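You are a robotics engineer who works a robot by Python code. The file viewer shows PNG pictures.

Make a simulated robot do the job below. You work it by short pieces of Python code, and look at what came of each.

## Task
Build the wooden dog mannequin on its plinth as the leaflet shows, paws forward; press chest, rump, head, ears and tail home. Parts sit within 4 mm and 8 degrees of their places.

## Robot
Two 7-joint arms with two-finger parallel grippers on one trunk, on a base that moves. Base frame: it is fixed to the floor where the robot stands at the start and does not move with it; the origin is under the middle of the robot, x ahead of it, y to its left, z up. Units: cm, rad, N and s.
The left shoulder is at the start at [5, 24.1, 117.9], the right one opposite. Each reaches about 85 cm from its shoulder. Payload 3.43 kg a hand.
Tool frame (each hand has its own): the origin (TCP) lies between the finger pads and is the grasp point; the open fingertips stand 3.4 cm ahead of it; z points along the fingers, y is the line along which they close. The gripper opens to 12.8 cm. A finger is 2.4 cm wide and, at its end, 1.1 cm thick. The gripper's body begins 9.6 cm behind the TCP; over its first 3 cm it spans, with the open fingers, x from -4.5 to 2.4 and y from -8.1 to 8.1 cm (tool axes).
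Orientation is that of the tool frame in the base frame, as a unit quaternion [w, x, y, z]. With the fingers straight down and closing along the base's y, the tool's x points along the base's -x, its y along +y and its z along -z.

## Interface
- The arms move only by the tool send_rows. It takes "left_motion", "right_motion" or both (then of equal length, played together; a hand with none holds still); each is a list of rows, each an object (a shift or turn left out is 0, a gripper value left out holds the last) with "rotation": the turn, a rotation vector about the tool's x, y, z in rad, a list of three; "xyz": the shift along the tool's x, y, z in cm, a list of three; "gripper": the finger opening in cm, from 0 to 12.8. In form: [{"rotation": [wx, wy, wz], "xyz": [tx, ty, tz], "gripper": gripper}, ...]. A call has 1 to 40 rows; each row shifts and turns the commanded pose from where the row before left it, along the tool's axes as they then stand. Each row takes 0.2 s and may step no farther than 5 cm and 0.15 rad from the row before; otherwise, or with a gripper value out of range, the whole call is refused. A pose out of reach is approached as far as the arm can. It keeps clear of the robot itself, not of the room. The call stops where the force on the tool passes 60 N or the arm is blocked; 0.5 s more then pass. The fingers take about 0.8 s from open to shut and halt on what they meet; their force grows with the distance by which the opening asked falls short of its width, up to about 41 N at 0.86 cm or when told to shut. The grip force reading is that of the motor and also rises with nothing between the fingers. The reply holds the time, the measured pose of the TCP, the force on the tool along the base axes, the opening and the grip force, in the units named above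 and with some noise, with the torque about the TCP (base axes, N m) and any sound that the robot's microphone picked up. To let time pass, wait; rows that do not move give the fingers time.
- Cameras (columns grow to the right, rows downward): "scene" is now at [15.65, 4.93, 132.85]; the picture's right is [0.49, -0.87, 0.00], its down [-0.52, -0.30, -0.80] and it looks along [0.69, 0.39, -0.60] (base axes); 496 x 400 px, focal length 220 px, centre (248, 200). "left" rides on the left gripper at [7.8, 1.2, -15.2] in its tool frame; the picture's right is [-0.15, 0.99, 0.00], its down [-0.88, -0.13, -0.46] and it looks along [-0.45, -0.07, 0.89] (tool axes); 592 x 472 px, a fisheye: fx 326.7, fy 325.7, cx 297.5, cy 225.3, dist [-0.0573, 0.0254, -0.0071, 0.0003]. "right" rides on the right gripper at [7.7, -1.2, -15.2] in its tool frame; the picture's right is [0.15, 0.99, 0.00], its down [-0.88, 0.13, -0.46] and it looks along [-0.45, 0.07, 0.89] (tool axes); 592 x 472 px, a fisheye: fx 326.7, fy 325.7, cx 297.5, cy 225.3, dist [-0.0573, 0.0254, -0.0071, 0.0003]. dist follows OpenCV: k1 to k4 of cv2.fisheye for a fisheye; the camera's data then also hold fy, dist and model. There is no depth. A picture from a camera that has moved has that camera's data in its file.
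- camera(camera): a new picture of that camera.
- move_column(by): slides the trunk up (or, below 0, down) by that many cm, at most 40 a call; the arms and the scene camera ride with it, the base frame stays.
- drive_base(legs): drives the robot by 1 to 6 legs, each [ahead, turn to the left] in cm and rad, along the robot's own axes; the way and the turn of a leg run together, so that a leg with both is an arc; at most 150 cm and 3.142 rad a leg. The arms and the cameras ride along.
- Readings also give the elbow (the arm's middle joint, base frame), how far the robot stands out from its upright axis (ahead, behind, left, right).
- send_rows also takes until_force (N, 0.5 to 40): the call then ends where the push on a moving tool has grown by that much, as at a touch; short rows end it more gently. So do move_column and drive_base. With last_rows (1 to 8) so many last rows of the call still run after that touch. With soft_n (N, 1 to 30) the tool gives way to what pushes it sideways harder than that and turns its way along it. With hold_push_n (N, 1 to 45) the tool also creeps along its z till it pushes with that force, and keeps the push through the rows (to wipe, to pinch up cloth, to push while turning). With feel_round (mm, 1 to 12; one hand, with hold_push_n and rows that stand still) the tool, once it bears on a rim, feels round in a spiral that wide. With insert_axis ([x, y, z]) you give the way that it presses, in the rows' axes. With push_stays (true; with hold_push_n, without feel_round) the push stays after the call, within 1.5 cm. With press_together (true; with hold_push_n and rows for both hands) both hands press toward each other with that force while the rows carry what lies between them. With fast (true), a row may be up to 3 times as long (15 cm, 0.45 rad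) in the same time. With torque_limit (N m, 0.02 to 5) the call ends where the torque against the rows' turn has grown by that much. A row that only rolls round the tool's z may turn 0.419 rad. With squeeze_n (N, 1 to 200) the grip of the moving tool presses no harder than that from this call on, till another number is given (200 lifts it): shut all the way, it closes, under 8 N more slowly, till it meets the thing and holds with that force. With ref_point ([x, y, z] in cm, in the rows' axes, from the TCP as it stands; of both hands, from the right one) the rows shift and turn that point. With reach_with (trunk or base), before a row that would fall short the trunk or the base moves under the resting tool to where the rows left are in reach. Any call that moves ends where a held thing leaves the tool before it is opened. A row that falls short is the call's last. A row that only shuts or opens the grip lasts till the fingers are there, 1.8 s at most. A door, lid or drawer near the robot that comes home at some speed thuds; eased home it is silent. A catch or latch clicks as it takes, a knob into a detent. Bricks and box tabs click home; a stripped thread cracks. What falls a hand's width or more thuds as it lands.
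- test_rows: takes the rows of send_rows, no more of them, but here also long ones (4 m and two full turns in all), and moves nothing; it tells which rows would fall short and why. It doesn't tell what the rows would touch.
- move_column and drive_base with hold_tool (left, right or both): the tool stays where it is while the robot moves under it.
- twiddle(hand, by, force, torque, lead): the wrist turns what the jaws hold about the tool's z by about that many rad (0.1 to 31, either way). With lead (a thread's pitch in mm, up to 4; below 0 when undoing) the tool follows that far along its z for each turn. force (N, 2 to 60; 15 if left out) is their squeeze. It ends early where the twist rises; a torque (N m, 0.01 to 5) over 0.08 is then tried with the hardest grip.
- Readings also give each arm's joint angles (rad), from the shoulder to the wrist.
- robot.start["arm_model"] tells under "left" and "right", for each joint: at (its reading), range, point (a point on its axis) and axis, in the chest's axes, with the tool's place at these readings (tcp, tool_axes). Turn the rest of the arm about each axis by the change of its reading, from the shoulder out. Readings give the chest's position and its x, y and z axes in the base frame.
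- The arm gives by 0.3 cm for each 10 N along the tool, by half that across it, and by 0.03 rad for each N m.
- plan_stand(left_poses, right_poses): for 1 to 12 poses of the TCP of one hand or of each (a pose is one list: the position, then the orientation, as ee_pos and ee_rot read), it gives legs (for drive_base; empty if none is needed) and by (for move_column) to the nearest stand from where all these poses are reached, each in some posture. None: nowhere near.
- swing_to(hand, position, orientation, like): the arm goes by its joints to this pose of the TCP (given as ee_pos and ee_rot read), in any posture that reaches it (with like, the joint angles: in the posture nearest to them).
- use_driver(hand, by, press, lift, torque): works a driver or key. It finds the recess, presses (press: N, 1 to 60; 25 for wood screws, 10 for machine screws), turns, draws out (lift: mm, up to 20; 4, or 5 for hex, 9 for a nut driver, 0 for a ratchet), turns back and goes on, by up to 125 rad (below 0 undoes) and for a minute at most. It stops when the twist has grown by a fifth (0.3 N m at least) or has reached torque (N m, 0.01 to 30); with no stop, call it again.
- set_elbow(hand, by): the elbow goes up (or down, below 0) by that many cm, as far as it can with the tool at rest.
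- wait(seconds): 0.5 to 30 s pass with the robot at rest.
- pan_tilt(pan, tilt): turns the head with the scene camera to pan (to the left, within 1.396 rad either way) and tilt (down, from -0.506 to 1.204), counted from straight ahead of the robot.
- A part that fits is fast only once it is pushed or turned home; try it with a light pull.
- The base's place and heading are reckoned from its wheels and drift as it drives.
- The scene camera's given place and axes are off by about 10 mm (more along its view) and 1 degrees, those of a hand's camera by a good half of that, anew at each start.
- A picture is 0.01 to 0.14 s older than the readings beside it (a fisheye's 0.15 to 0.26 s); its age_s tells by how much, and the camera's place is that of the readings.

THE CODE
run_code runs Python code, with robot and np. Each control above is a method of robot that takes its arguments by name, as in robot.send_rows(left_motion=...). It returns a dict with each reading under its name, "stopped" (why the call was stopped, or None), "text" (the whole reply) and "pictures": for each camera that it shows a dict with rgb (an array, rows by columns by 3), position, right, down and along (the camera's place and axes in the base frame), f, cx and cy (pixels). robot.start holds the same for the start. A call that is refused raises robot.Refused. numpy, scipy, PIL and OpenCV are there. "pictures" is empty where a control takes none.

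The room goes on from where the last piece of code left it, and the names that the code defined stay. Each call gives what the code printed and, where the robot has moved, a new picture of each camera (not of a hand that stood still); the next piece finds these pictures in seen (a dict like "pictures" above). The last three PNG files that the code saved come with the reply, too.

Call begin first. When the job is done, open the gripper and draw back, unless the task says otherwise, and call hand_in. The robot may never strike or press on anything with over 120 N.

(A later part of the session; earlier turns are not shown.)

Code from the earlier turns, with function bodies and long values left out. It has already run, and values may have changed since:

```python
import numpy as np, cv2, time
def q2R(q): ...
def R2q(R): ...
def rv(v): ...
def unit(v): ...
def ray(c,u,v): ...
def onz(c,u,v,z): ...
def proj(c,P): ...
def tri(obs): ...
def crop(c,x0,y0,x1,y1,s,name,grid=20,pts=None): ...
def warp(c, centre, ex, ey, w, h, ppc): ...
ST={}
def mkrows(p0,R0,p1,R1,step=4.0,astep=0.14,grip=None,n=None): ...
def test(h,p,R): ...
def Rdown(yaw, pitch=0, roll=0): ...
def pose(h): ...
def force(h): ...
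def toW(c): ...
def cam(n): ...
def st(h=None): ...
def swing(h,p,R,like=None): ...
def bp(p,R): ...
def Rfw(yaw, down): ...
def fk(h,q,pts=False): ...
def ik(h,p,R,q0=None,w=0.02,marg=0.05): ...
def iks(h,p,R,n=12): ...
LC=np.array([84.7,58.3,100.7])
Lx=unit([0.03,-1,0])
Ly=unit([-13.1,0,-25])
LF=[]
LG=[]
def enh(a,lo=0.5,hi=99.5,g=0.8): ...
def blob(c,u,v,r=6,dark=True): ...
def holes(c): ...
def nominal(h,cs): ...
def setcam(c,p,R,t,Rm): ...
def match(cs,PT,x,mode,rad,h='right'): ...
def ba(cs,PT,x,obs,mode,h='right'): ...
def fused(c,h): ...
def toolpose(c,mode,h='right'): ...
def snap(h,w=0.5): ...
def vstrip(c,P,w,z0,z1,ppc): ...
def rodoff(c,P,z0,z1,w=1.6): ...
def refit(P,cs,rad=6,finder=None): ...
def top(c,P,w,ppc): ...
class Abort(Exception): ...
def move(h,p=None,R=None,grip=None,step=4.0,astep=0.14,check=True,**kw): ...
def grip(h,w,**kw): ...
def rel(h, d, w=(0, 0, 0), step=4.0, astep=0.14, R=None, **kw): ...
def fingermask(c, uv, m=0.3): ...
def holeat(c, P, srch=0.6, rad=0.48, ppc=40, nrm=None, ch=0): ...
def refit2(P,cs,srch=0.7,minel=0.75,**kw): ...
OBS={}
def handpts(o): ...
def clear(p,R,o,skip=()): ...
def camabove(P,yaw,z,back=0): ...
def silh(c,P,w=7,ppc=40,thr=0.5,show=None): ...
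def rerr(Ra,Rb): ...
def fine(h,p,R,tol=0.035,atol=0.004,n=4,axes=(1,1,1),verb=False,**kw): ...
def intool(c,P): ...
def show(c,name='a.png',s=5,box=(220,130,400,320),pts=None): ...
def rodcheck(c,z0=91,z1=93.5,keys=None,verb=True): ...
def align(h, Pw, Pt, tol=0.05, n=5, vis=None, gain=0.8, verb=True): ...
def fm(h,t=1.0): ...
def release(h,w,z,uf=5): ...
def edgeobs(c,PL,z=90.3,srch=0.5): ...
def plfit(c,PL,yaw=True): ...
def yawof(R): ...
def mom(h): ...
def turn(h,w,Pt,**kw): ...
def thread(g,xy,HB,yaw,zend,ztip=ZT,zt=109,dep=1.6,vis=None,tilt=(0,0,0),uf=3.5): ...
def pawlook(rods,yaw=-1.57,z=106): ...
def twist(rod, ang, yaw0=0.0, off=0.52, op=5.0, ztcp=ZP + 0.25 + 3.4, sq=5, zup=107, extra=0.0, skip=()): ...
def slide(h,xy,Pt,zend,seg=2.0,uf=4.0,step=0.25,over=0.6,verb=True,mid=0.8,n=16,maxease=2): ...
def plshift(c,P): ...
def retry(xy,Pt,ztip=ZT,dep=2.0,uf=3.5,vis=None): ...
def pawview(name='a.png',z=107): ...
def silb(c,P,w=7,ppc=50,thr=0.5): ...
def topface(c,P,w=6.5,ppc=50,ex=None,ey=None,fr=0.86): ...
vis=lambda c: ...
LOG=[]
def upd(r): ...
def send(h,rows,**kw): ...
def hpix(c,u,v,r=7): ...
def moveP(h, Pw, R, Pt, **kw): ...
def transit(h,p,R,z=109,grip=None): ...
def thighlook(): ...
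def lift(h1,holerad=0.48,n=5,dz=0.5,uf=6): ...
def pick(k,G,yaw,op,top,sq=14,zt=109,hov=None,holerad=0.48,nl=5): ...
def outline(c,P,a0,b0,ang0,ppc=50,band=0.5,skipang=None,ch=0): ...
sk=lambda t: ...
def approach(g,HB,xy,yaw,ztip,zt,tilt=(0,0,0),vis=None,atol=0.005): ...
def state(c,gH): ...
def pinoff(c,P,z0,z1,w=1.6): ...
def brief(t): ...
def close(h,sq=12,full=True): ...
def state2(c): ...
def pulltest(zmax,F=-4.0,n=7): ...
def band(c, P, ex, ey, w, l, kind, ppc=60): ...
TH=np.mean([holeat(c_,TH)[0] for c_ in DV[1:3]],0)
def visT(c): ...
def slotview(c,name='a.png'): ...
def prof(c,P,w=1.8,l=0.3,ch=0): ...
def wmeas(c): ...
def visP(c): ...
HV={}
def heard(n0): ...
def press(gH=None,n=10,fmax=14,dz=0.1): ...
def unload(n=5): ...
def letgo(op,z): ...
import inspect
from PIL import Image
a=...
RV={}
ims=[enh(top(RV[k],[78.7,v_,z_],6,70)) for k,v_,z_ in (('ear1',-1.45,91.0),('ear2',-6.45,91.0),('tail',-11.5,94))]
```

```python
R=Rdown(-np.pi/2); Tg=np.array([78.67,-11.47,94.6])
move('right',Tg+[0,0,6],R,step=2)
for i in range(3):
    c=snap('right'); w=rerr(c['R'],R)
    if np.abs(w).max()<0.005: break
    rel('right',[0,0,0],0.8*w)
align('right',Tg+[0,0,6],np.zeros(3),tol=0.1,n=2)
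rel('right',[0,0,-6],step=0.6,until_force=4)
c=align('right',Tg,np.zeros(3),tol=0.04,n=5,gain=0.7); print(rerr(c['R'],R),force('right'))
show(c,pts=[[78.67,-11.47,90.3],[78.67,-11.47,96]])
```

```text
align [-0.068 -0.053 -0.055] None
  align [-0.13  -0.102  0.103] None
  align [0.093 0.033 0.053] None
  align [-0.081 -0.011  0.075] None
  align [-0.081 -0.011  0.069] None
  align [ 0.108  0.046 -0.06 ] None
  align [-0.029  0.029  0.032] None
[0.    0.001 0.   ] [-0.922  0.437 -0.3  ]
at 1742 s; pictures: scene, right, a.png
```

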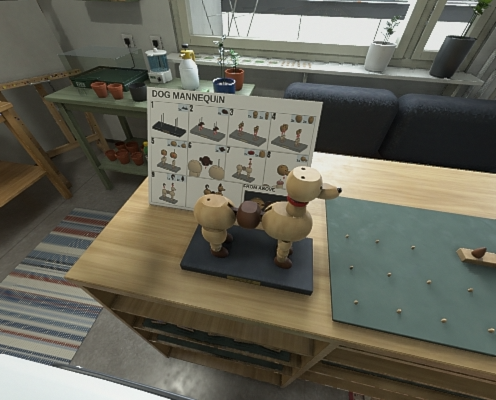

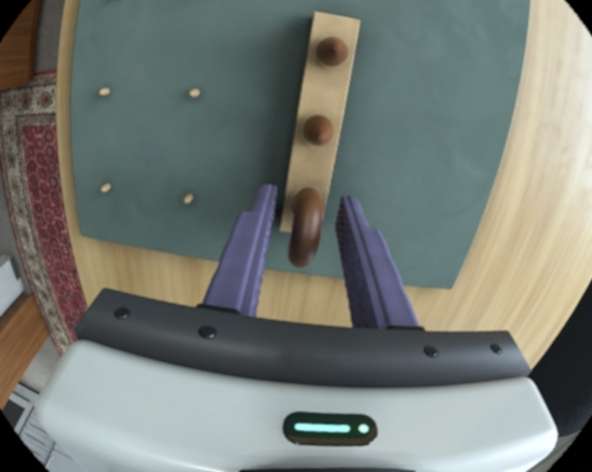

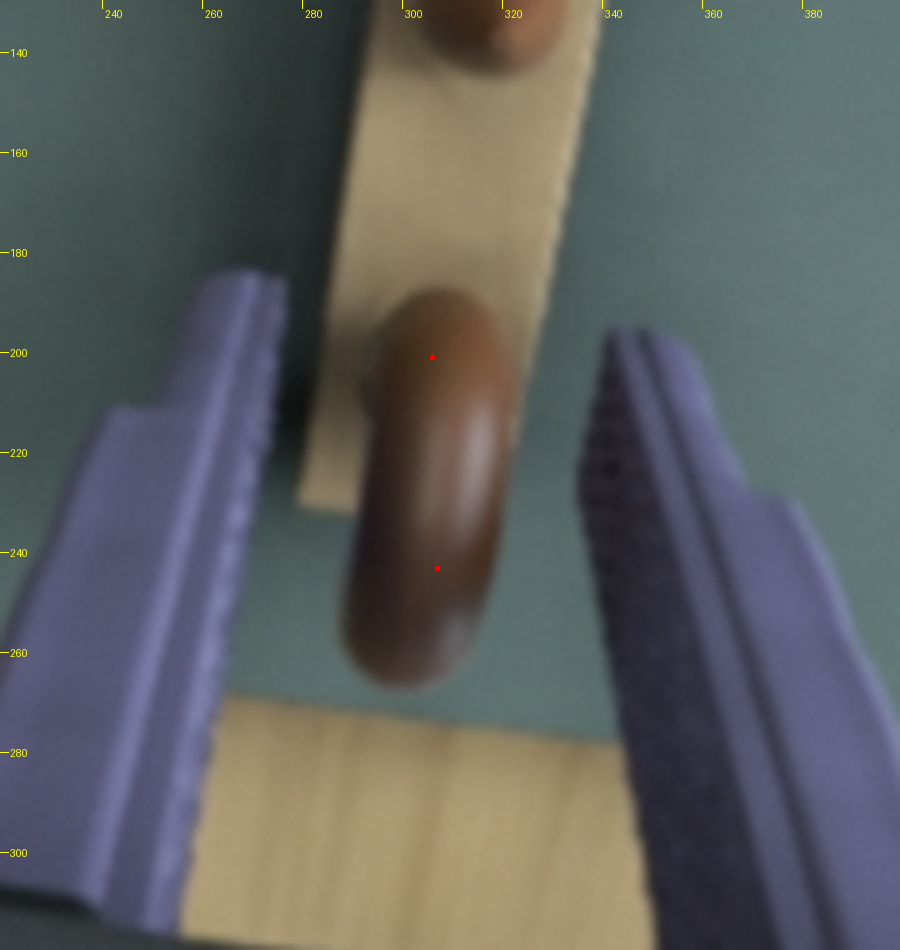

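```python
close('right',sq=10,full=True); cT0=snap('right',0.8); print(cT0['P'],rerr(cT0['R'],R),force('right'),mom('right'))
unload(); cT0=snap('right',0.8)
for i in range(6):
    r=rel('right',[0,0,0.3],step=0.1,until_force=6); c=snap('right',0.6); print(c['P'],force('right'),ST['right_opening'])
    if r['stopped']: break
show(c)
```

```text
closed 1.56 39.3 F [0.024 0.509 0.   ]
[ 78.688 -11.48   94.608] [-0.    -0.003 -0.001] [-0.34  -0.121  0.1  ] [-0.005  0.022  0.01 ]
   F [-0.17   1.382  0.3  ] [ 0.012  0.007 -0.03 ]
   F [-0.024 -0.922  0.3  ] [-0.027  0.017 -0.01 ]
[ 78.68  -11.522  94.832] [ 0.291  0.34  -0.8  ] 1.56
[ 78.623 -11.426  95.157] [ 0.825 -0.412 -0.5  ] 1.56
[ 78.666 -11.493  95.509] [ 0.097 -0.024  0.3  ] 1.56
[ 78.55  -11.44   95.779] [-0.218 -0.873  0.2  ] 1.56
[ 78.741 -11.431  96.067] [-0.17   0.146  0.4  ] 1.56
[ 78.717 -11.374  96.38 ] [-0.073  0.534 -0.3  ] 1.56
at 1760 s; pictures: scene, right, a.png
```

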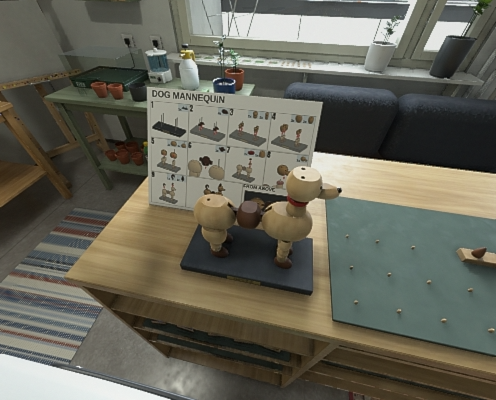

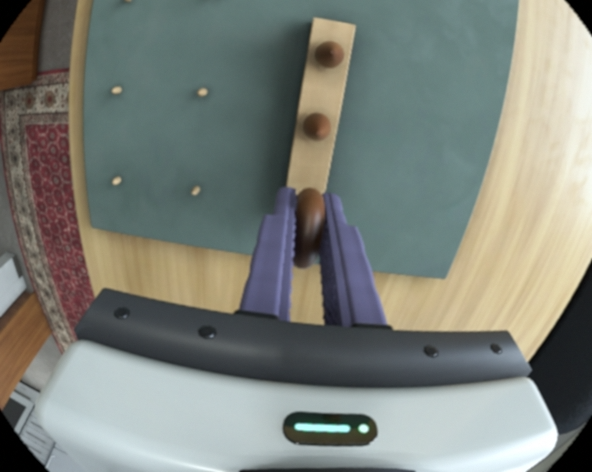

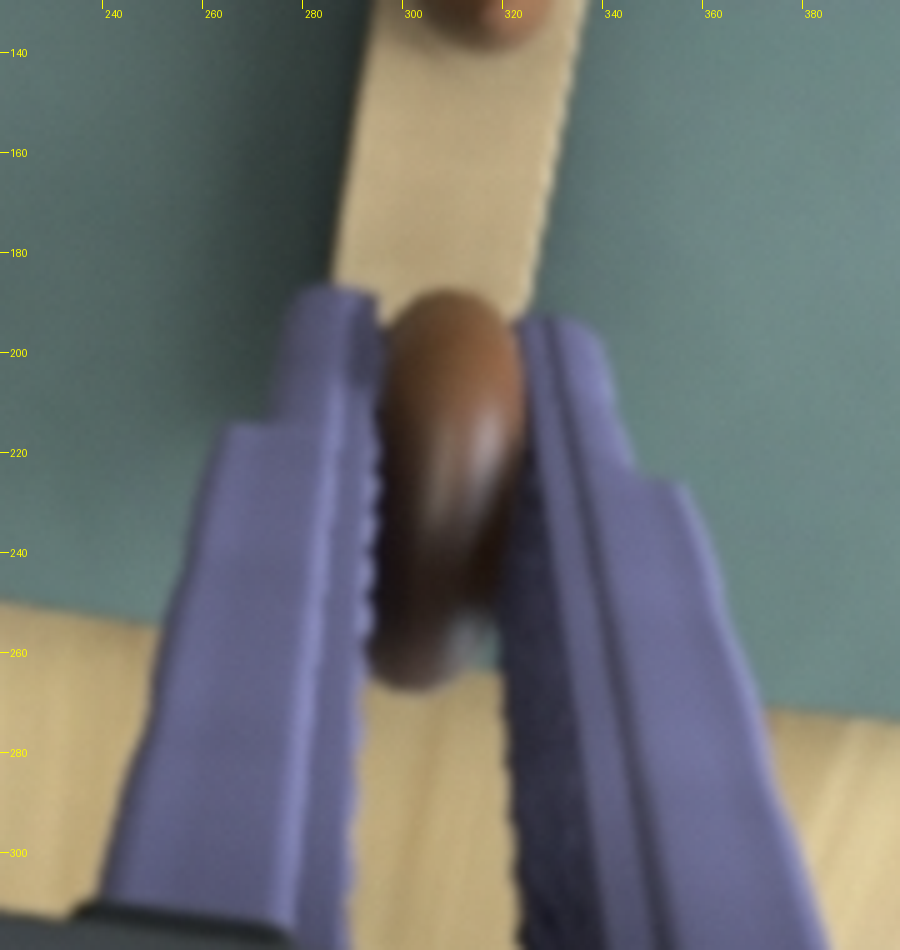

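```python
rel('right',[0,0,1.5],step=0.5); rel('right',[0,-4,0],step=1); cA=snap('right',1.0)
hA,k=holeat(cA,[78.68,-11.47,90.3],srch=0.4); print(hA,k)
rel('right',[0,-3.5,0],step=1); cB=snap('right',1.0)
hB,k=holeat(cB,[78.68,-11.47,90.3],srch=0.4); print(hB,k)
rel('right',[4,2,0],step=1); cC=snap('right',1.0)
hC,k=holeat(cC,[78.68,-11.47,90.3],srch=0.4); print(hC,k)
rel('right',[-8,0,0],step=1); cD=snap('right',1.0)
hD,k=holeat(cD,[78.68,-11.47,90.3],srch=0.4); print(hD,k)
print(refit2(np.array([78.68,-11.47,90.3]),[cA,cB,cC,cD]))
Image.fromarray(np.hstack([enh(top(c_,[78.68,-11.47,90.3],5,60)) for c_ in (cA,cB,cC,cD)])).save('a.png')
```

```text
[ 78.588 -11.419  90.3  ] 0.902851892352299
[ 78.607 -11.428  90.3  ] 0.9074218057252716
[ 78.647 -11.497  90.3  ] 0.9246185725725083
[ 78.593 -11.431  90.3  ] 0.8697078848641953
(array([ 78.617, -11.459,  90.166]), 4, np.float64(0.3179524335494226))
at 1771 s; pictures: scene, right, a.png
```

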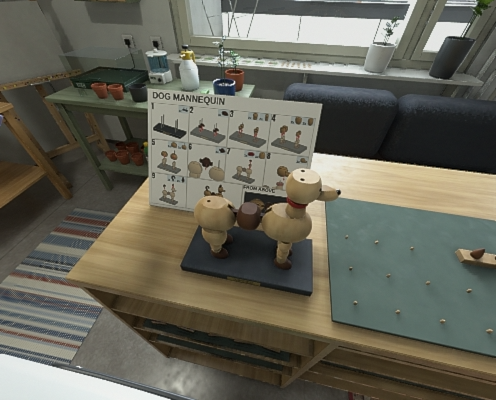

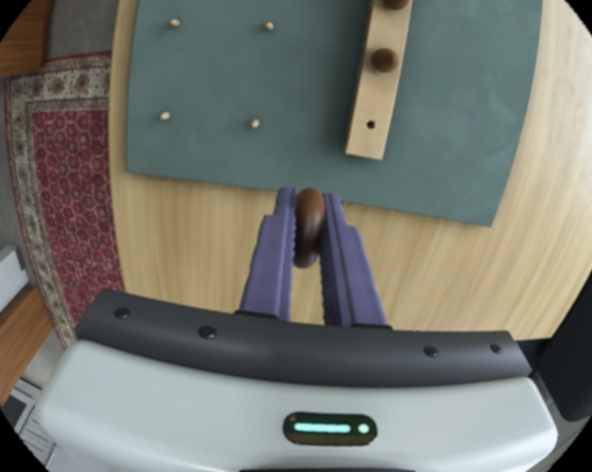

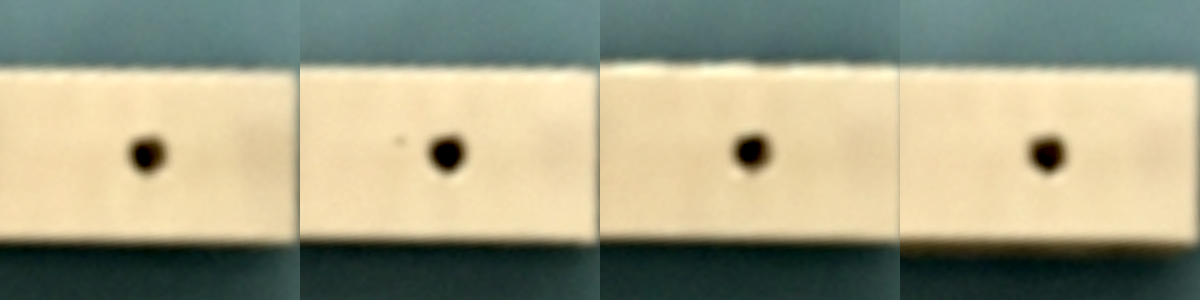

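```python
gT=dict(H=intool(cT0,[78.65,-11.46,90.3]),up=cT0['R'].T@np.array([0,0,1.])); print(gT)
R=Rdown(-np.pi/2)
move('right',[74.6,-17,101],R,step=1.2); move('right',[70,22,101],R,step=2)
move('right',[69.5,24,122],R,step=1.5); move('right',[69.5,53.0,122],R,step=2)
move('right',[69.5,53.0,114],R,step=1.2); cA=snap('right',1.0); print(holeat(cA,TH,srch=0.5),TH,ST['right_opening'])
s=cam('scene'); show(s,'a.png',s=8,box=(160,100,290,230))
```

```text
{'H': array([ 0.009, -0.032,  4.31 ]), 'up': array([ 0.   , -0.003, -1.   ])}
(array([ 69.438,  56.529, 104.73 ]), np.float64(0.8501826405595472)) [ 69.501  56.64  104.73 ] 1.56
at 1787 s; pictures: scene, right, a.png
```

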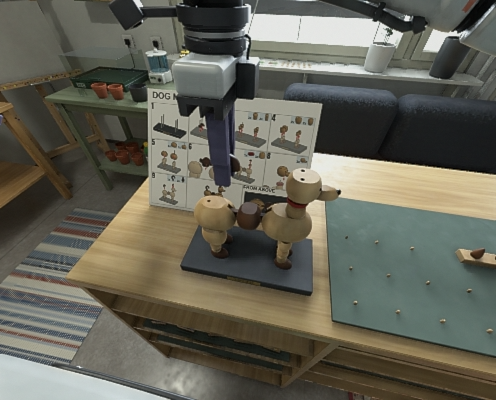

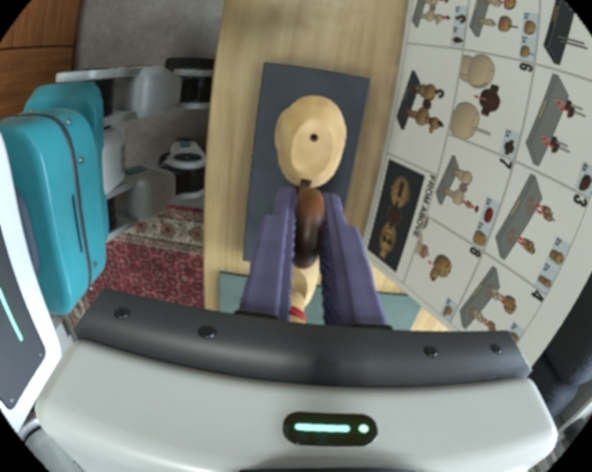

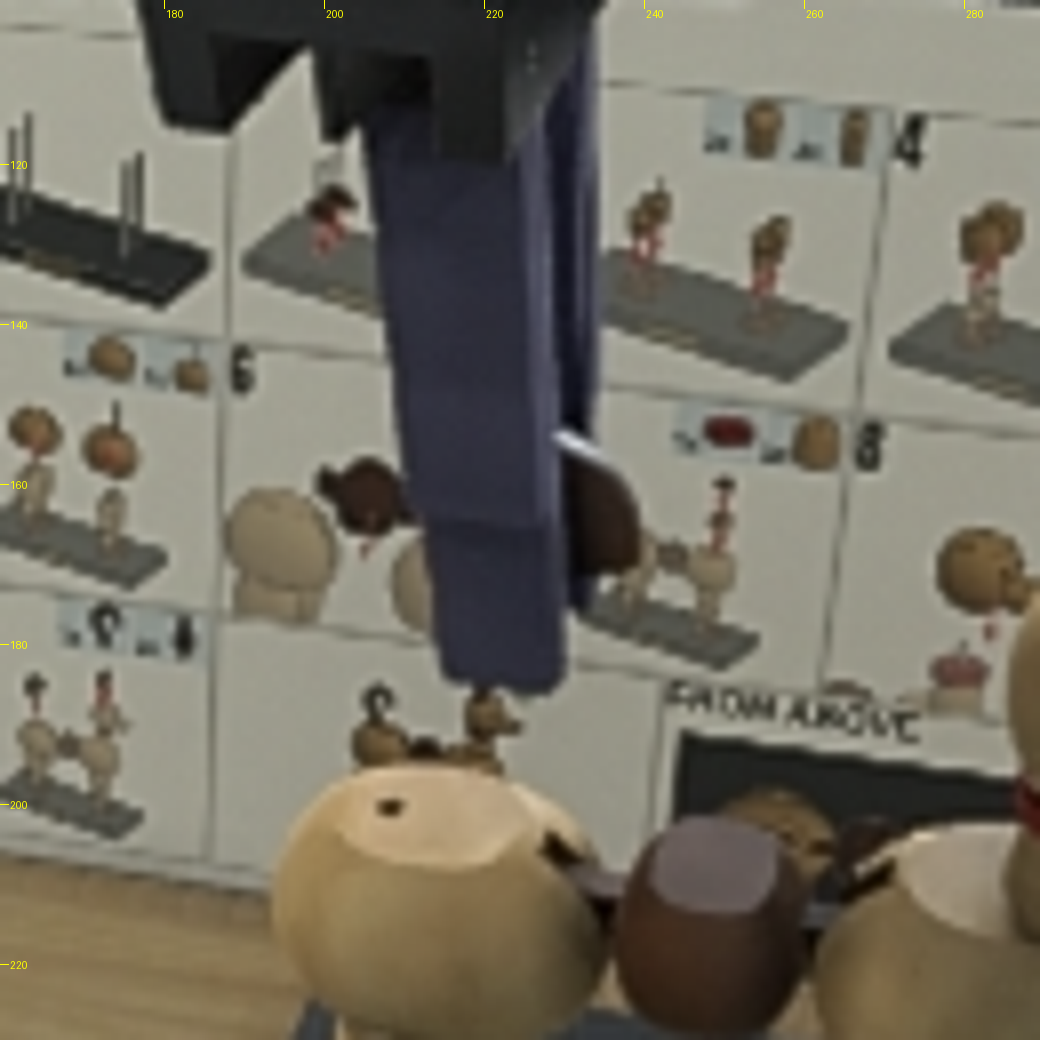

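```python
cs=[cA]
for p in ([69.5,53.5,112],[71.5,54,112],[67.5,54,112],[69.5,55,111.8]):
    move('right',p,R,step=1.0); c=snap('right',1.0); cs.append(c); print(holeat(c,TH,srch=0.5))
print(refit2(TH,cs))
Image.fromarray(np.hstack([enh(top(c_,TH,4,60)) for c_ in cs])).save('a.png')
```

```text
(array([ 69.405,  56.594, 104.73 ]), np.float64(0.9037827244614723))
(array([ 69.512,  56.496, 104.73 ]), np.float64(0.8563370090920537))
(array([ 69.397,  56.589, 104.73 ]), np.float64(0.83008773737604))
(array([ 69.45,  56.56, 104.73]), np.float64(0.8123758042213731))
(array([ 69.471,  56.437, 104.223]), 5, np.float64(0.4205948168962618))
at 1795 s; pictures: scene, right, a.png
```

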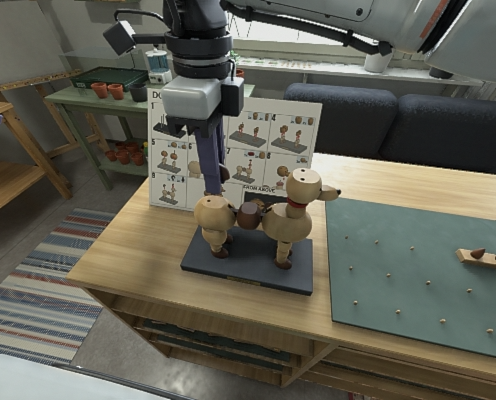

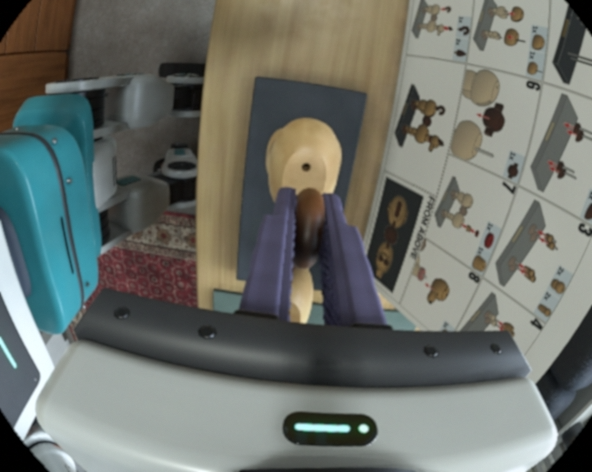

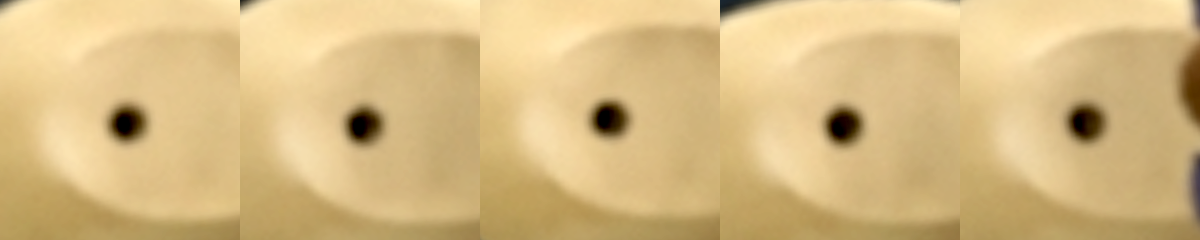

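```python
TH2=np.array([69.445,56.55,104.73])
c,Pt,R=approach(gT,1.2,TH2,-np.pi/2,104.73,111.8)
Pt=gT['H'].copy(); n0=len(LOG)
for i in range(6):
    r=rel('right',[0,0,-0.3],step=0.08,until_force=2.5); c=snap('right',0.8); state2(c)
    if r['stopped'] or force('right')[2]>2: break
print(heard(n0))
s=cam('scene'); show(s,'a.png',s=8,box=(160,130,290,260))
```

```text
Traceback (most recent call last):
  File "code133", line 2, in <module>
    c,Pt,R=approach(gT,1.2,TH2,-np.pi/2,104.73,111.8)
           ~~~~~~~~^^^^^^^^^^^^^^^^^^^^^^^^^^^^^^^^^^
  File "code89", line 7, in approach
    transit('right',Tg,R,max(zt,Tg[2]+1.5)); move('right',Tg+[0,0,0.5],R,step=1.0)
    ~~~~~~~^^^^^^^^^^^^^^^^^^^^^^^^^^^^^^^^
  File "code82", line 9, in transit
    move(h,np.r_[p[:2],z],R,grip=grip,step=sp,astep=0.1 if held else 0.14)
    ~~~~^^^^^^^^^^^^^^^^^^^^^^^^^^^^^^^^^^^^^^^^^^^^^^^^^^^^^^^^^^^^^^^^^^
  File "code27", line 11, in move
    if 'fall short' in t: raise Abort(t)
                          ^^^^^^^^^^^^^^
Abort: right hand would fall short: row 1 (row 1: the arm would meet the robot's body; short by 0.4 cm and 0.0 rad; the last pose is in reach with the trunk moved by 5.0 cm; with reach_with the robot looks for a place from which the rows are in reach)
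at 1795 s; pictures: scene
```

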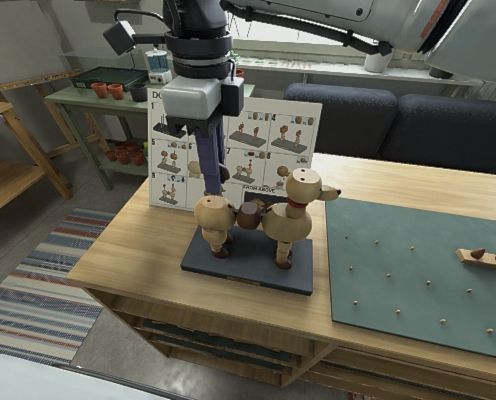

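```python
print({k:v for k,v in ST.items() if 'right' in k or 'chest' in k or 'base' in k})
p0,R0=pose('right')
for tg in ([69.45,56.55,111.8],[69.45,56.55,109],[69.45,57.5,109],[69.45,56.55,116]):
    print(tg,robot.test_rows(right_motion=mkrows(p0,R0,np.array(tg),Rdown(-np.pi/2),4,0.14))['text'][:400])
```

```text
{'right_ee_pos': [54.32, 70.06, 111.86], 'right_ee_rot': [0.0, 0.615, 0.789, 0.005], 'right_force': [0.4, -0.4, 0.1], 'right_moment': [0.03, -0.01, 0.03], 'right_opening': 1.56, 'right_gripper_force': 39.3, 'right_joint angles': [2.03, -0.213, -1.585, 1.077, -1.127, 1.676, -0.274], 'right_elbow': [51.31, 40.5, 131.09], 'chest position': [16.92, 48.19, 117.95], 'chest axes': [[0.9733, 0.2297, 0.0], [-0.2297, 0.9733, 0.0], [0.0, 0.0, 1.0]], "right joints allow a turn about the tool's z of": [2.269, -2.793], 'right_mean force': [-0.1, -0.3, -0.22], 'right hand out of reach, approached as far as the arm can': 'row 1 (row 1: joint 4 at its end (1 is at the shoulder); short by 3.0 cm and 0.052 rad)', 'stopped in row 11 (right hand)': "the force on the tool changed by as much as was asked; the commanded pose now lies on the row's line, as far along as the tool got", 'stopped in row 5 (right hand)': "the force on the tool changed by as much as was asked; the commanded pose now lies on the row's line, as far along as the tool got", 'stopped in row 4 (right hand)': 'the held thing left the tool; the commanded pose is now the measured one', 'stopped in row 9 (right hand)': "the force on the tool changed by as much as was asked; the commanded pose now lies on the row's line, as far along as the tool got", 'stopped in row 10 (right hand)': "the force on the tool changed by as much as was asked; the commanded pose now lies on the row's line, as far along as the tool got",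 'stopped in row 15 (right hand)': "the force on the tool changed by as much as was asked; the commanded pose now lies on the row's line, as far along as the tool got", 'stopped in row 8 (right hand)': "the force on the tool changed by as much as was asked; the commanded pose now lies on the row's line, as far along as the tool got", 'stopped in row 2 (right hand)': "the force on the tool changed by as much as was asked; the commanded pose now lies on the row's line, as far along as the tool got", 'stopped in row 3 (right hand)': "the force on the tool changed by as much as was asked; the commanded pose now lies on the row's line, as far along as the tool got", 'stopped in row 22 (right hand)': "the force on the tool changed by as much as was asked; the commanded pose now lies on the row's line, as far along as the tool got", 'stopped in row 19 (right hand)': "the force on the tool changed by as much as was asked; the commanded pose now lies on the row's line, as far along as the tool got", 'stopped in row 13 (right hand)': "the force on the tool changed by as much as was asked; the commanded pose now lies on the row's line, as far along as the tool got", 'the right tool went since the first touch': [-0.01, 0.05, 0.05], 'stopped in row 14 (right hand)': "the force on the tool changed by as much as was asked; the commanded pose now lies on the row's line, as far along as the tool got", 'stopped in row 21 (right hand)': "the force on the tool changed by as much as was asked; the commanded pose now lies on the row's line, as far along as the tool got"}
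[69.45, 56.55, 111.8] right hand would fall short: row 1 (row 1: the arm would meet the robot's body; short by 0.3 cm and 0.0 rad; the last pose is in reach with the trunk moved by 5.0 cm; with reach_with the robot looks for a place from which the rows are in reach)
[69.45, 56.55, 109] every row is in reach
[69.45, 57.5, 109] right hand would fall short: row 1 (row 1: the arm would meet the robot's body; short by 1.0 cm and 0.0 rad; the last pose is in reach with the trunk moved by 5.0 cm; with reach_with the robot looks for a place from which the rows are in reach)
[69.45, 56.55, 116] right hand would fall short: row 2 (row 2: the arm would meet the robot's body; short by 2.1 cm and 0.0 rad; the last pose is in reach with the trunk moved by 5.0 cm; with reach_with the robot looks for a place from which the rows are in reach)
at 1795 s; pictures: scene
```

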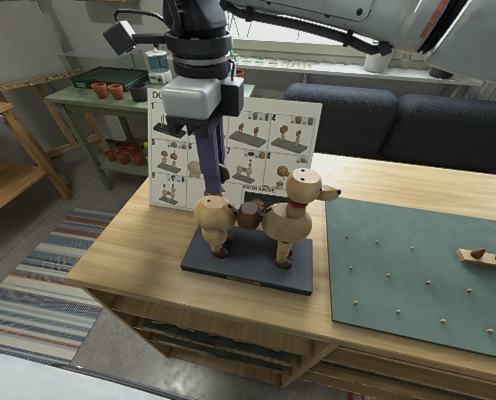

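```python
move('right',[69.5,53,114.5],Rdown(-np.pi/2),step=1.0)
r=robot.set_elbow(hand='right',by=-6); upd(r); print(r['text'][:200]); print(ST['right_elbow'],ST['right_joint angles'],pose('right')[0])
p0,R0=pose('right')
for tg in ([69.45,56.55,111.8],[69.45,56.55,108.5],[69.45,58,109],[69.45,57,118]):
    print(tg,robot.test_rows(right_motion=mkrows(p0,R0,np.array(tg),Rdown(-np.pi/2),4,0.14))['text'][:400])
```

```text
time_s: 1797.5
left_ee_pos: [38.32, 102.14, 122.05]
left_ee_rot: [-0.039, 0.937, 0.114, 0.327]
left_force: [-0.2, 0.5, 0.2]
left_moment: [-0.02, 0.02, -0.03]
left_opening: 12.8
left_gripper_force: 0.1
[53.24, 40.45, 126.8] [1.847, -0.211, -1.218, 1.087, -1.457, 1.953, -0.216] [ 69.398  53.165 114.52 ]
[69.45, 56.55, 111.8] every row is in reach
[69.45, 56.55, 108.5] every row is in reach
[69.45, 58, 109] right hand would fall short: row 2 (row 2: the arm would meet the robot's body; short by 1.5 cm and 0.0 rad; the last pose is in reach with the trunk moved by 5.0 cm; with reach_with the robot looks for a place from which the rows are in reach)
[69.45, 57, 118] right hand would fall short: row 2 (row 2: the arm would meet the robot's body; short by 2.5 cm and 0.0 rad; no clear posture reaches the last pose from here; it does with the tool turned by [0.262, 0.07, 0.0] rad about the base axes; with reach_with the robot looks for a place from which the rows are in reach)
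at 1797 s; pictures: scene, right
```

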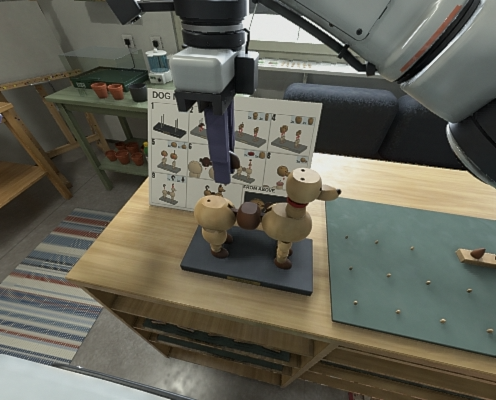

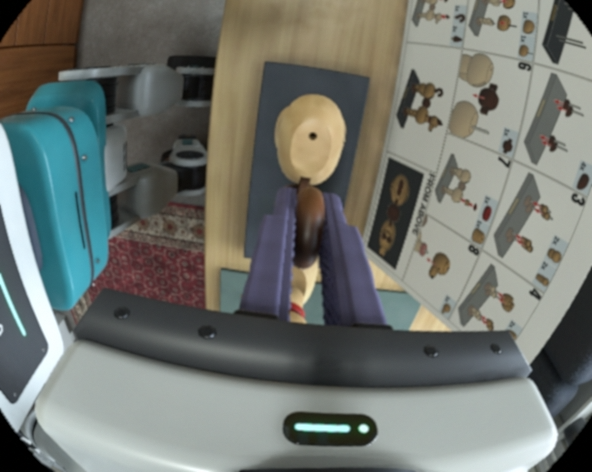

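```python
r=robot.move_column(by=5,hold_tool='right'); upd(r); print(r['stopped'],ST['right_elbow'],ST['right_joint angles'],pose('right')[0],ST['chest position'])
p0,R0=pose('right')
for tg in ([69.45,56.55,111.8],[69.45,57.5,108.5],[69.45,58.5,109],[69.45,57,114],[69.45,57,118]):
    print(tg,robot.test_rows(right_motion=mkrows(p0,R0,np.array(tg),Rdown(-np.pi/2),4,0.14))['text'][:200])
c=snap('right',1.0); print(holeat(c,TH,srch=0.5))
```

```text
None [54.44, 39.85, 128.72] [1.735, -0.18, -1.255, 1.196, -1.52, 1.897, -0.175] [ 69.42  53.17 114.5 ] [17.01, 48.41, 122.93]
[69.45, 56.55, 111.8] every row is in reach
[69.45, 57.5, 108.5] every row is in reach
[69.45, 58.5, 109] right hand would fall short: row 2 (row 2: the arm would meet the robot's body; short by 0.7 cm and 0.0 rad; no clear posture reaches the last pose from here; it does with the base 10.0 cm ahead and 0
[69.45, 57, 114] every row is in reach
[69.45, 57, 118] right hand would fall short: row 2 (row 2: the arm would meet the robot's body; short by 0.8 cm and 0.0 rad; no clear posture reaches the last pose from here; it does with the base 10.0 cm ahead and 0
(array([ 69.44 ,  56.654, 104.73 ]), np.float64(0.8958177452197758))
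at 1800 s; pictures: scene, left
```

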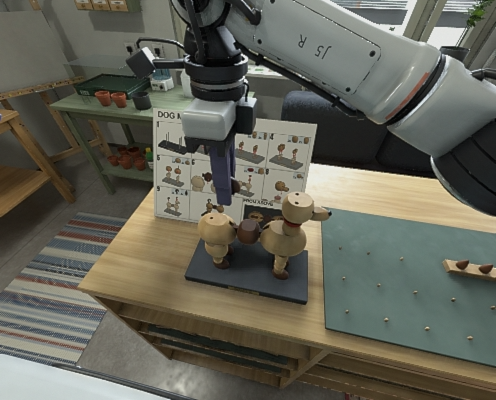

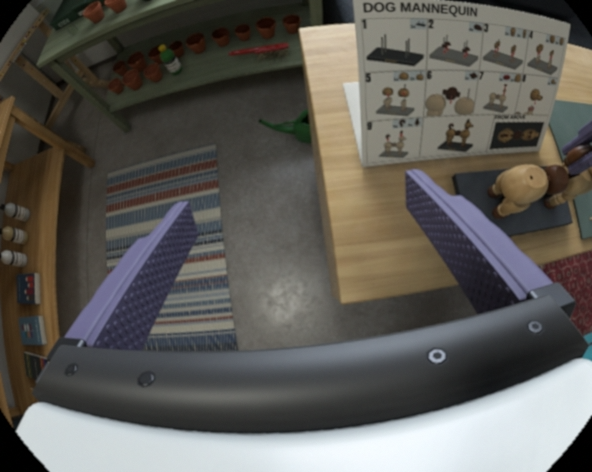

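```python
R=Rdown(-np.pi/2); hs=[]
for p in ([69.45,53.5,111.5],[69.45,54.5,111.2],[69.45,55.2,111.0],[69.45,55.2,111.0]):
    move('right',p,R,step=1.0); c=snap('right',1.0); h_,k=holeat(c,TH,srch=0.5); hs.append(h_); print(h_,k,c['P'],pose('right')[0],ST['chest position'])
show(c)
```

```text
[ 69.426  56.567 104.73 ] 0.7727174332310028 [ 69.513  53.451 111.43 ] [ 69.58   53.521 111.51 ] [16.87, 48.24, 123.13]
[ 69.429  56.659 104.73 ] 0.8009752023931289 [ 69.375  54.508 111.131] [ 69.473  54.496 111.15 ] [16.87, 48.24, 123.13]
[ 69.454  56.554 104.73 ] 0.7237704078261352 [ 69.364  55.073 110.987] [ 69.388  54.981 110.99 ] [16.87, 48.24, 123.13]
[ 69.478  56.628 104.73 ] 0.7588389888512092 [ 69.456  55.38  110.874] [ 69.391  55.403 110.89 ] [16.87, 48.24, 123.13]
at 1807 s; pictures: scene, right, a.png
```

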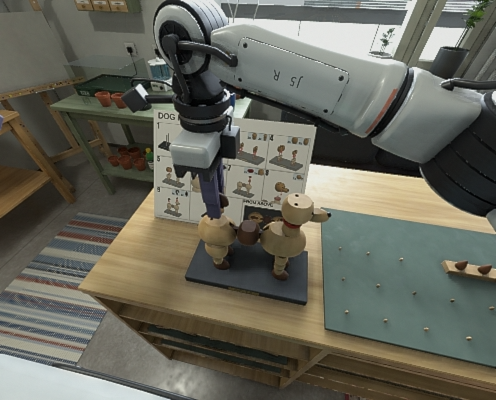

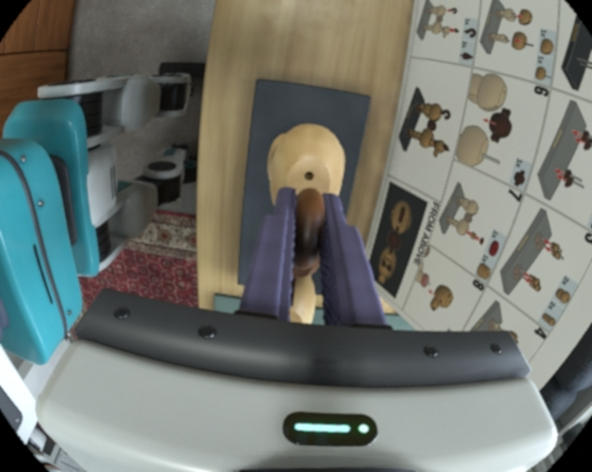

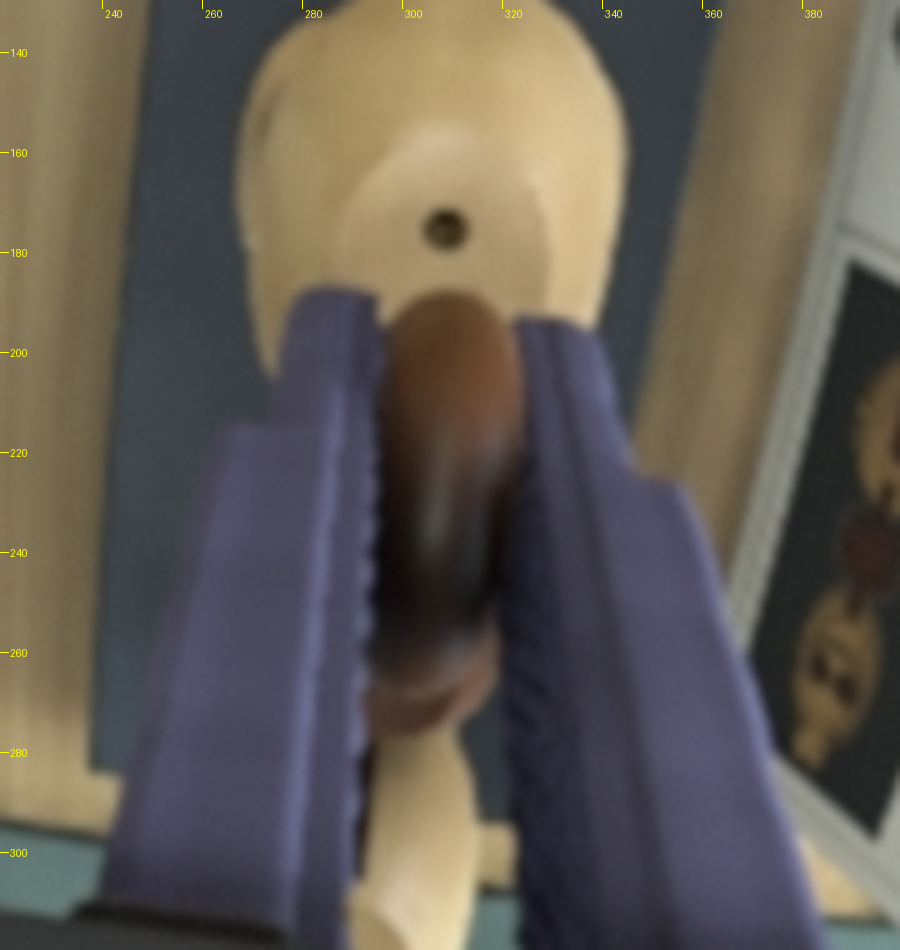

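```python
TH2=np.array([69.445,56.59,104.73])
c,Pt,R=approach(gT,1.1,TH2,-np.pi/2,104.73,111.0)
Pt=gT['H'].copy(); n0=len(LOG)
for i in range(6):
    r=rel('right',[0,0,-0.3],step=0.08,until_force=2.5); c=snap('right',0.8); state2(c)
    if r['stopped'] or force('right')[2]>2: break
print(heard(n0))
s=cam('scene'); show(s,'a.png',s=8,box=(160,150,290,280))
```

```text
align [-0.124 -0.1   -0.485] None
  align [ 0.032 -0.129 -0.06 ] None
  align [-0.023  0.083 -0.048] None
  align [-0.019 -0.072 -0.069] None
  align [-0.028 -0.064 -0.069] None
  align [ 0.078  0.017 -0.116] None
rot [ 0.002 -0.001  0.001]
[ 69.377  56.573 106.045] F [0.17  0.267 0.   ] M [ 0.029 -0.007  0.03 ] rot [ 0.002 -0.     0.   ] 1.56
[ 69.364  56.54  105.856] F [-0.631 -0.048 -0.2  ] M [0.005 0.019 0.   ] rot [ 0.001 -0.     0.001] 1.56
[ 69.395  56.596 105.61 ] F [0.703 0.34  1.4  ] M [ 0.002 -0.032  0.03 ] rot [0.001 0.002 0.001] 1.56
[ 69.444  56.636 105.18 ] F [ 0.825 -0.412 -0.9  ] M [ 0.032  0.002 -0.01 ] rot [ 0.002 -0.001  0.001] 1.56
[ 69.37   56.548 105.028] F [-0.17  -0.679 -0.7  ] M [ 0.002 -0.032 -0.02 ] rot [ 0.002 -0.    -0.   ] 1.56
   SOUND heard: snap
   STOP stopped in row 4 (right hand): the force on the tool changed by as much as 
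[ 69.491  56.662 104.834] F [ 1.698  2.668 -0.5  ] M [ 0.102 -0.087  0.03 ] rot [-0.001  0.003  0.001] 1.56
['heard: snap']
at 1827 s; pictures: scene, right, a.png
```

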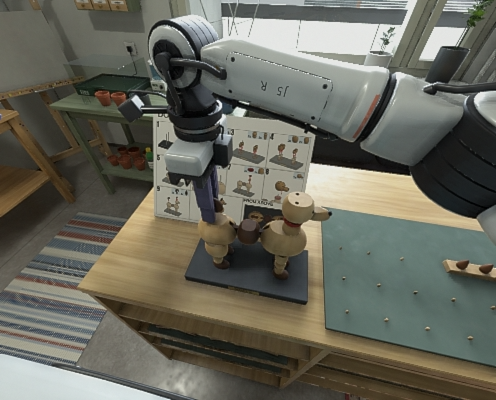

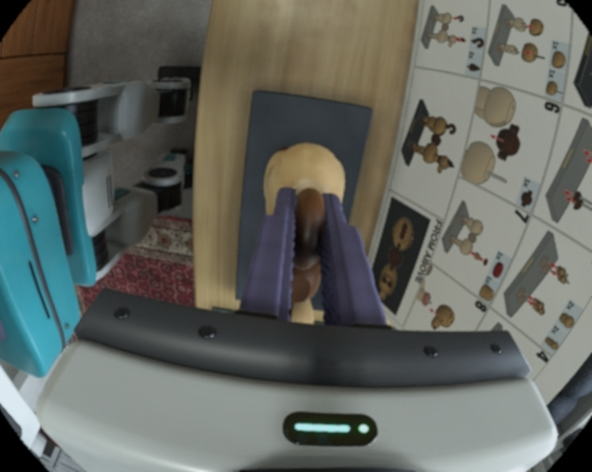

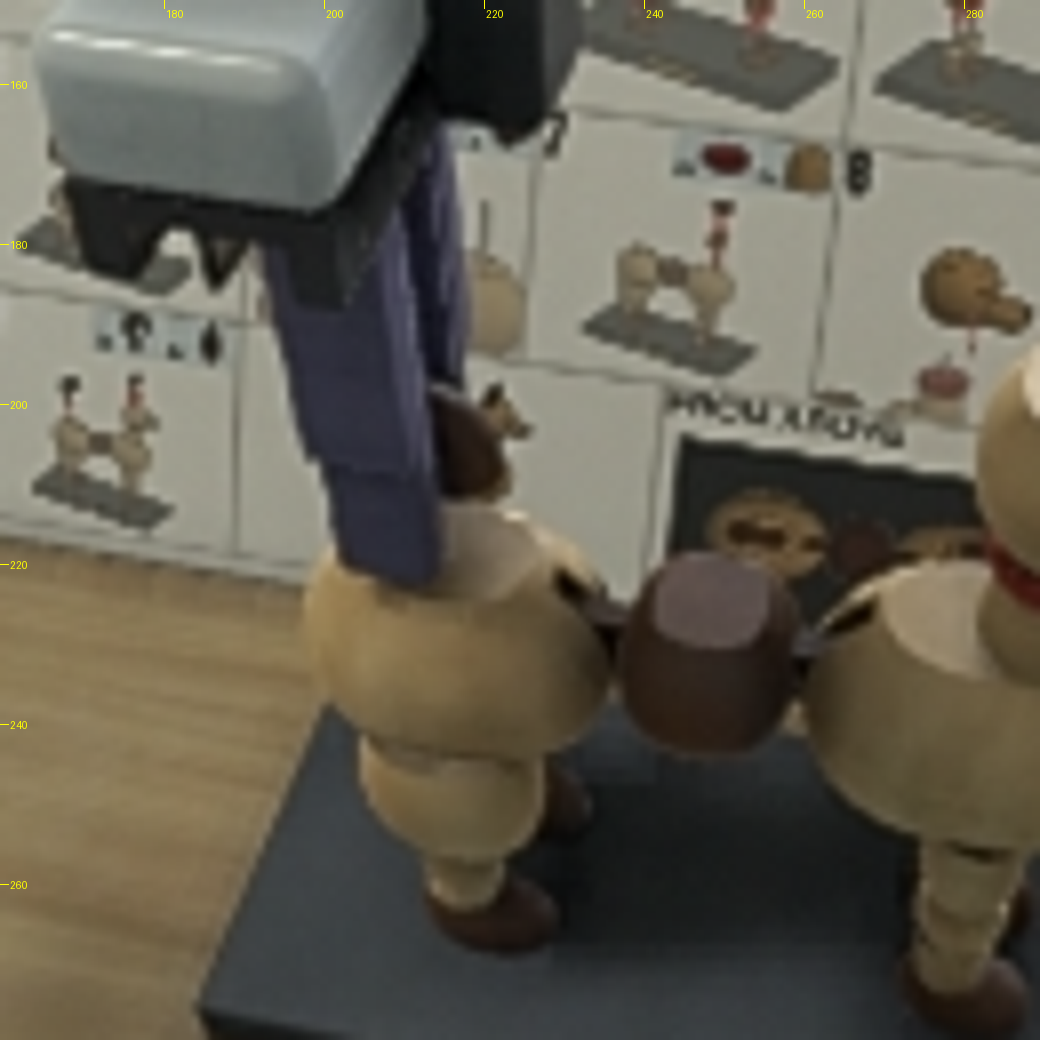

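```python
n0=len(LOG)
c,hs_=press(None,n=6,fmax=8,dz=0.08); print(hs_)
```

```text
[ 69.497  56.66  104.832] F [2.474 0.825 2.6  ] M [ 0.099 -0.097 -0.02 ] rot [0.001 0.003 0.001] 1.56
[ 69.465  56.65  104.781] F [0.776 0.218 4.2  ] M [ 0.049 -0.095 -0.01 ] rot [0.001 0.003 0.001] 1.56
[ 69.465  56.65  104.781] F [0.752 0.534 4.7  ] M [ 0.053 -0.116 -0.03 ] rot [0.001 0.003 0.001] 1.56
[ 69.463  56.65  104.78 ] F [1.674 0.509 7.   ] M [ 0.012 -0.116 -0.02 ] rot [0.001 0.003 0.001] 1.56
[ 69.457  56.66  104.779] F [0.34  3.007 7.8  ] M [ 0.024 -0.068 -0.01 ] rot [-0.001  0.003  0.001] 1.56
[ 69.468  56.635 104.767] F [0.873 1.019 8.5  ] M [-0.    -0.041 -0.01 ] rot [0.001 0.003 0.001] 1.56
[]
at 1835 s; pictures: scene
```

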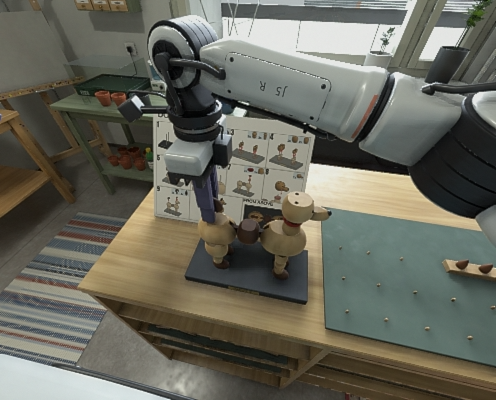

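```python
letgo(4.5,111)
rel('right',[0,-2.5,3],step=0.8,until_force=4); move('right',[69.45,52,117],Rdown(-np.pi/2),step=1.5)
c=snap('right',1.0); print(c['position'])
Image.fromarray(enh(top(c,[69.45,56.6,108.5],10,70))).save('a.png')
s=cam('scene'); show(s,'b.png',s=6,box=(170,160,350,310))
```

```text
F [ 0.825 -0.825  9.4  ] [ 0.027 -0.099 -0.01 ]
   F [ 0.485 -0.534  6.9  ] [ 0.044 -0.114 -0.01 ]
   F [ 1.528 -1.31   6.2  ] [ 0.065 -0.068  0.04 ]
   F [ 1.31  -0.121  4.6  ] [ 0.036 -0.102  0.01 ]
   F [-0.509 -0.388  2.2  ] [ 0.053 -0.075 -0.01 ]
   SOUND heard: pop
eased 1.88 0.0 [-0.364 -1.043  0.2  ]
opened 4.5 [ 0.   0.  -0.5]
sounds ['heard: pop']
[ 68.068  60.176 132.799]
at 1854 s; pictures: scene, right, a.png, b.png
```

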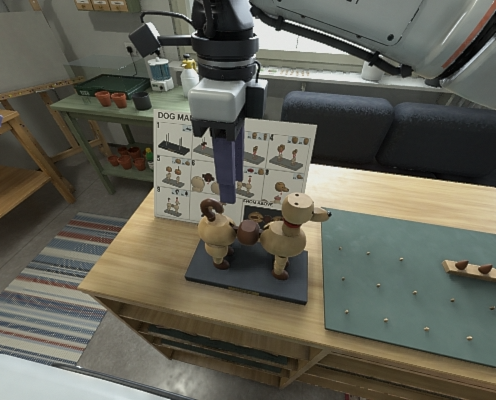

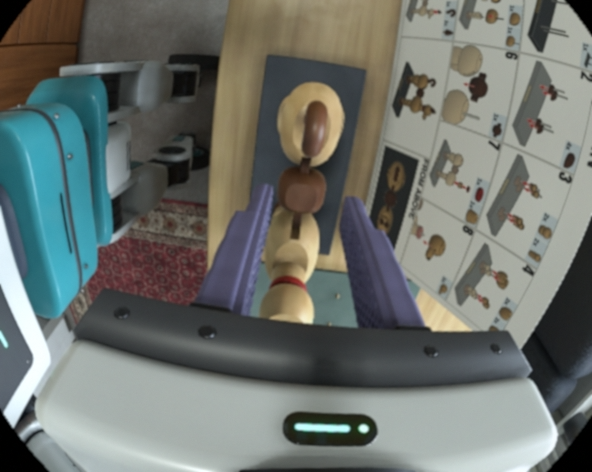

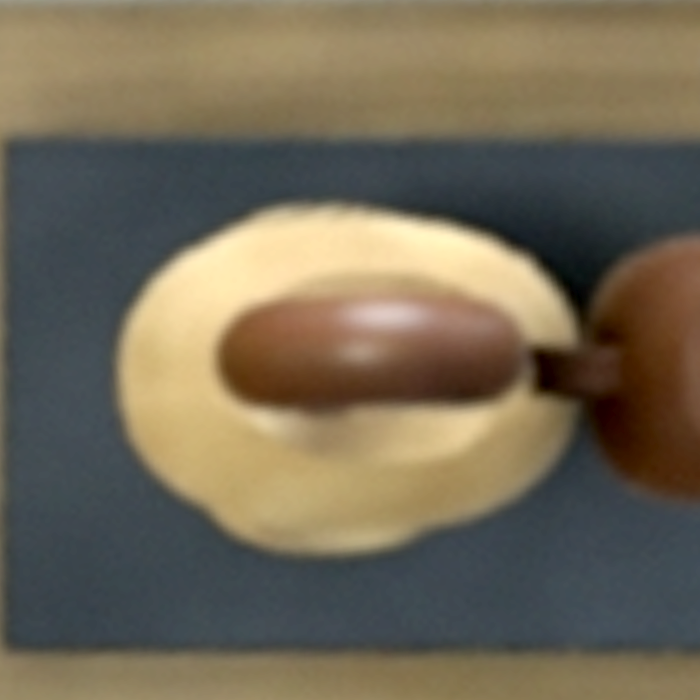

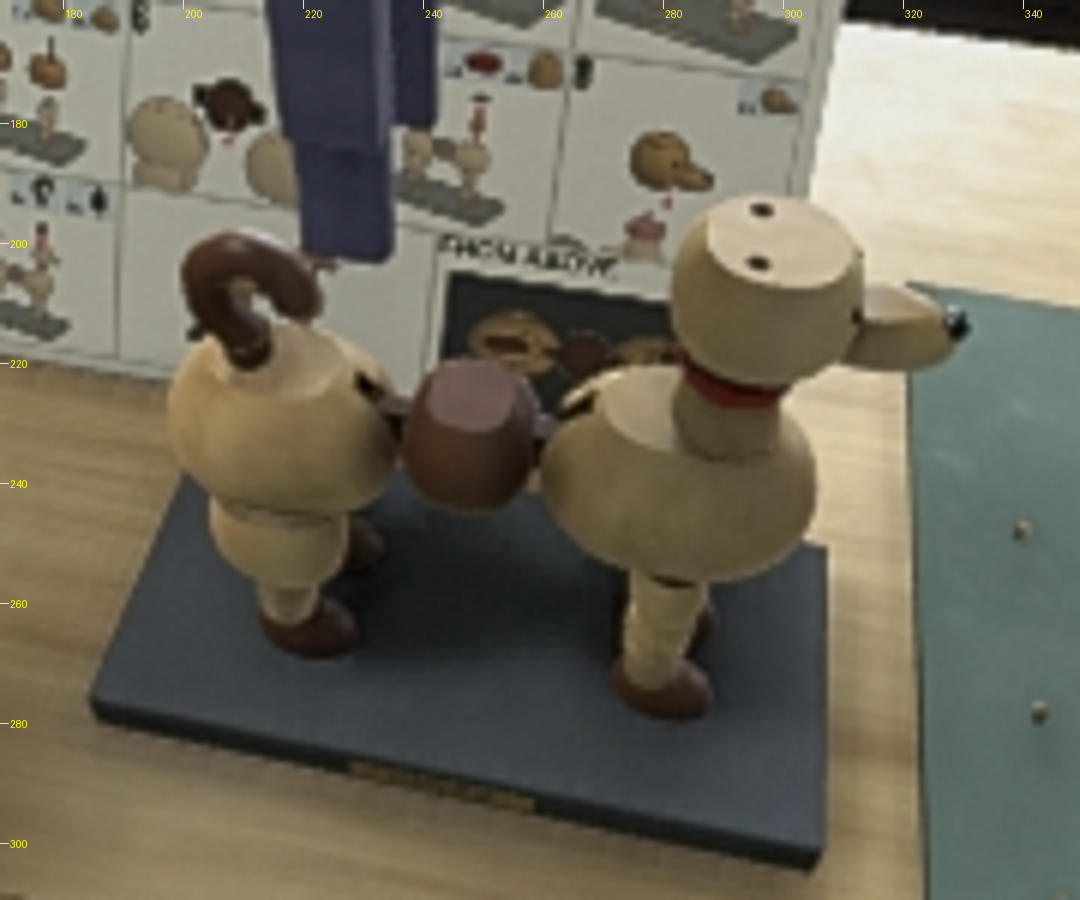

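```python
grip('right',0,squeeze_n=10); upd(robot.wait(seconds=1.0)); print(ST['right_opening'])
R=Rdown(-np.pi/2); Pt=np.array([0,0,3.4])
move('right',[69.47,56.2,115.2],R,step=1.0)
c=align('right',[69.47,56.2,111.2],Pt,tol=0.07,n=3,gain=0.7)
n0=len(LOG)
for i in range(5):
    r=rel('right',[0,0,-0.3],step=0.06,until_force=2.0); c=snap('right',0.8); state2(c)
    if r['stopped'] or force('right')[2]>2: break
print(heard(n0))
s=cam('scene'); show(s,'b.png',s=6,box=(170,160,350,310))
```

```text
0.0
  align [-0.115 -0.033 -0.609] None
  align [-0.008  0.047 -0.233] None
[ 69.512  56.148 111.191] F [-0.509  0.437  0.   ] M [ 0.041 -0.    -0.01 ] rot [-0.001 -0.002  0.002] 0.0
[ 69.404  56.154 110.816] F [-0.121  0.34  -0.6  ] M [-0.019  0.005  0.   ] rot [-0.001 -0.001  0.001] 0.0
[ 69.554  56.205 110.451] F [0.194 0.364 0.2  ] M [ 0.005 -0.022  0.04 ] rot [-0.    -0.002  0.   ] 0.0
   STOP stopped in row 3 (right hand): the force on the tool changed by as much as 
[ 69.556  56.207 110.568] F [-0.097  0.437 -0.1  ] M [-0.019  0.005  0.01 ] rot [-0.001 -0.002  0.001] 0.0
[]
at 1869 s; pictures: scene, right, b.png
```

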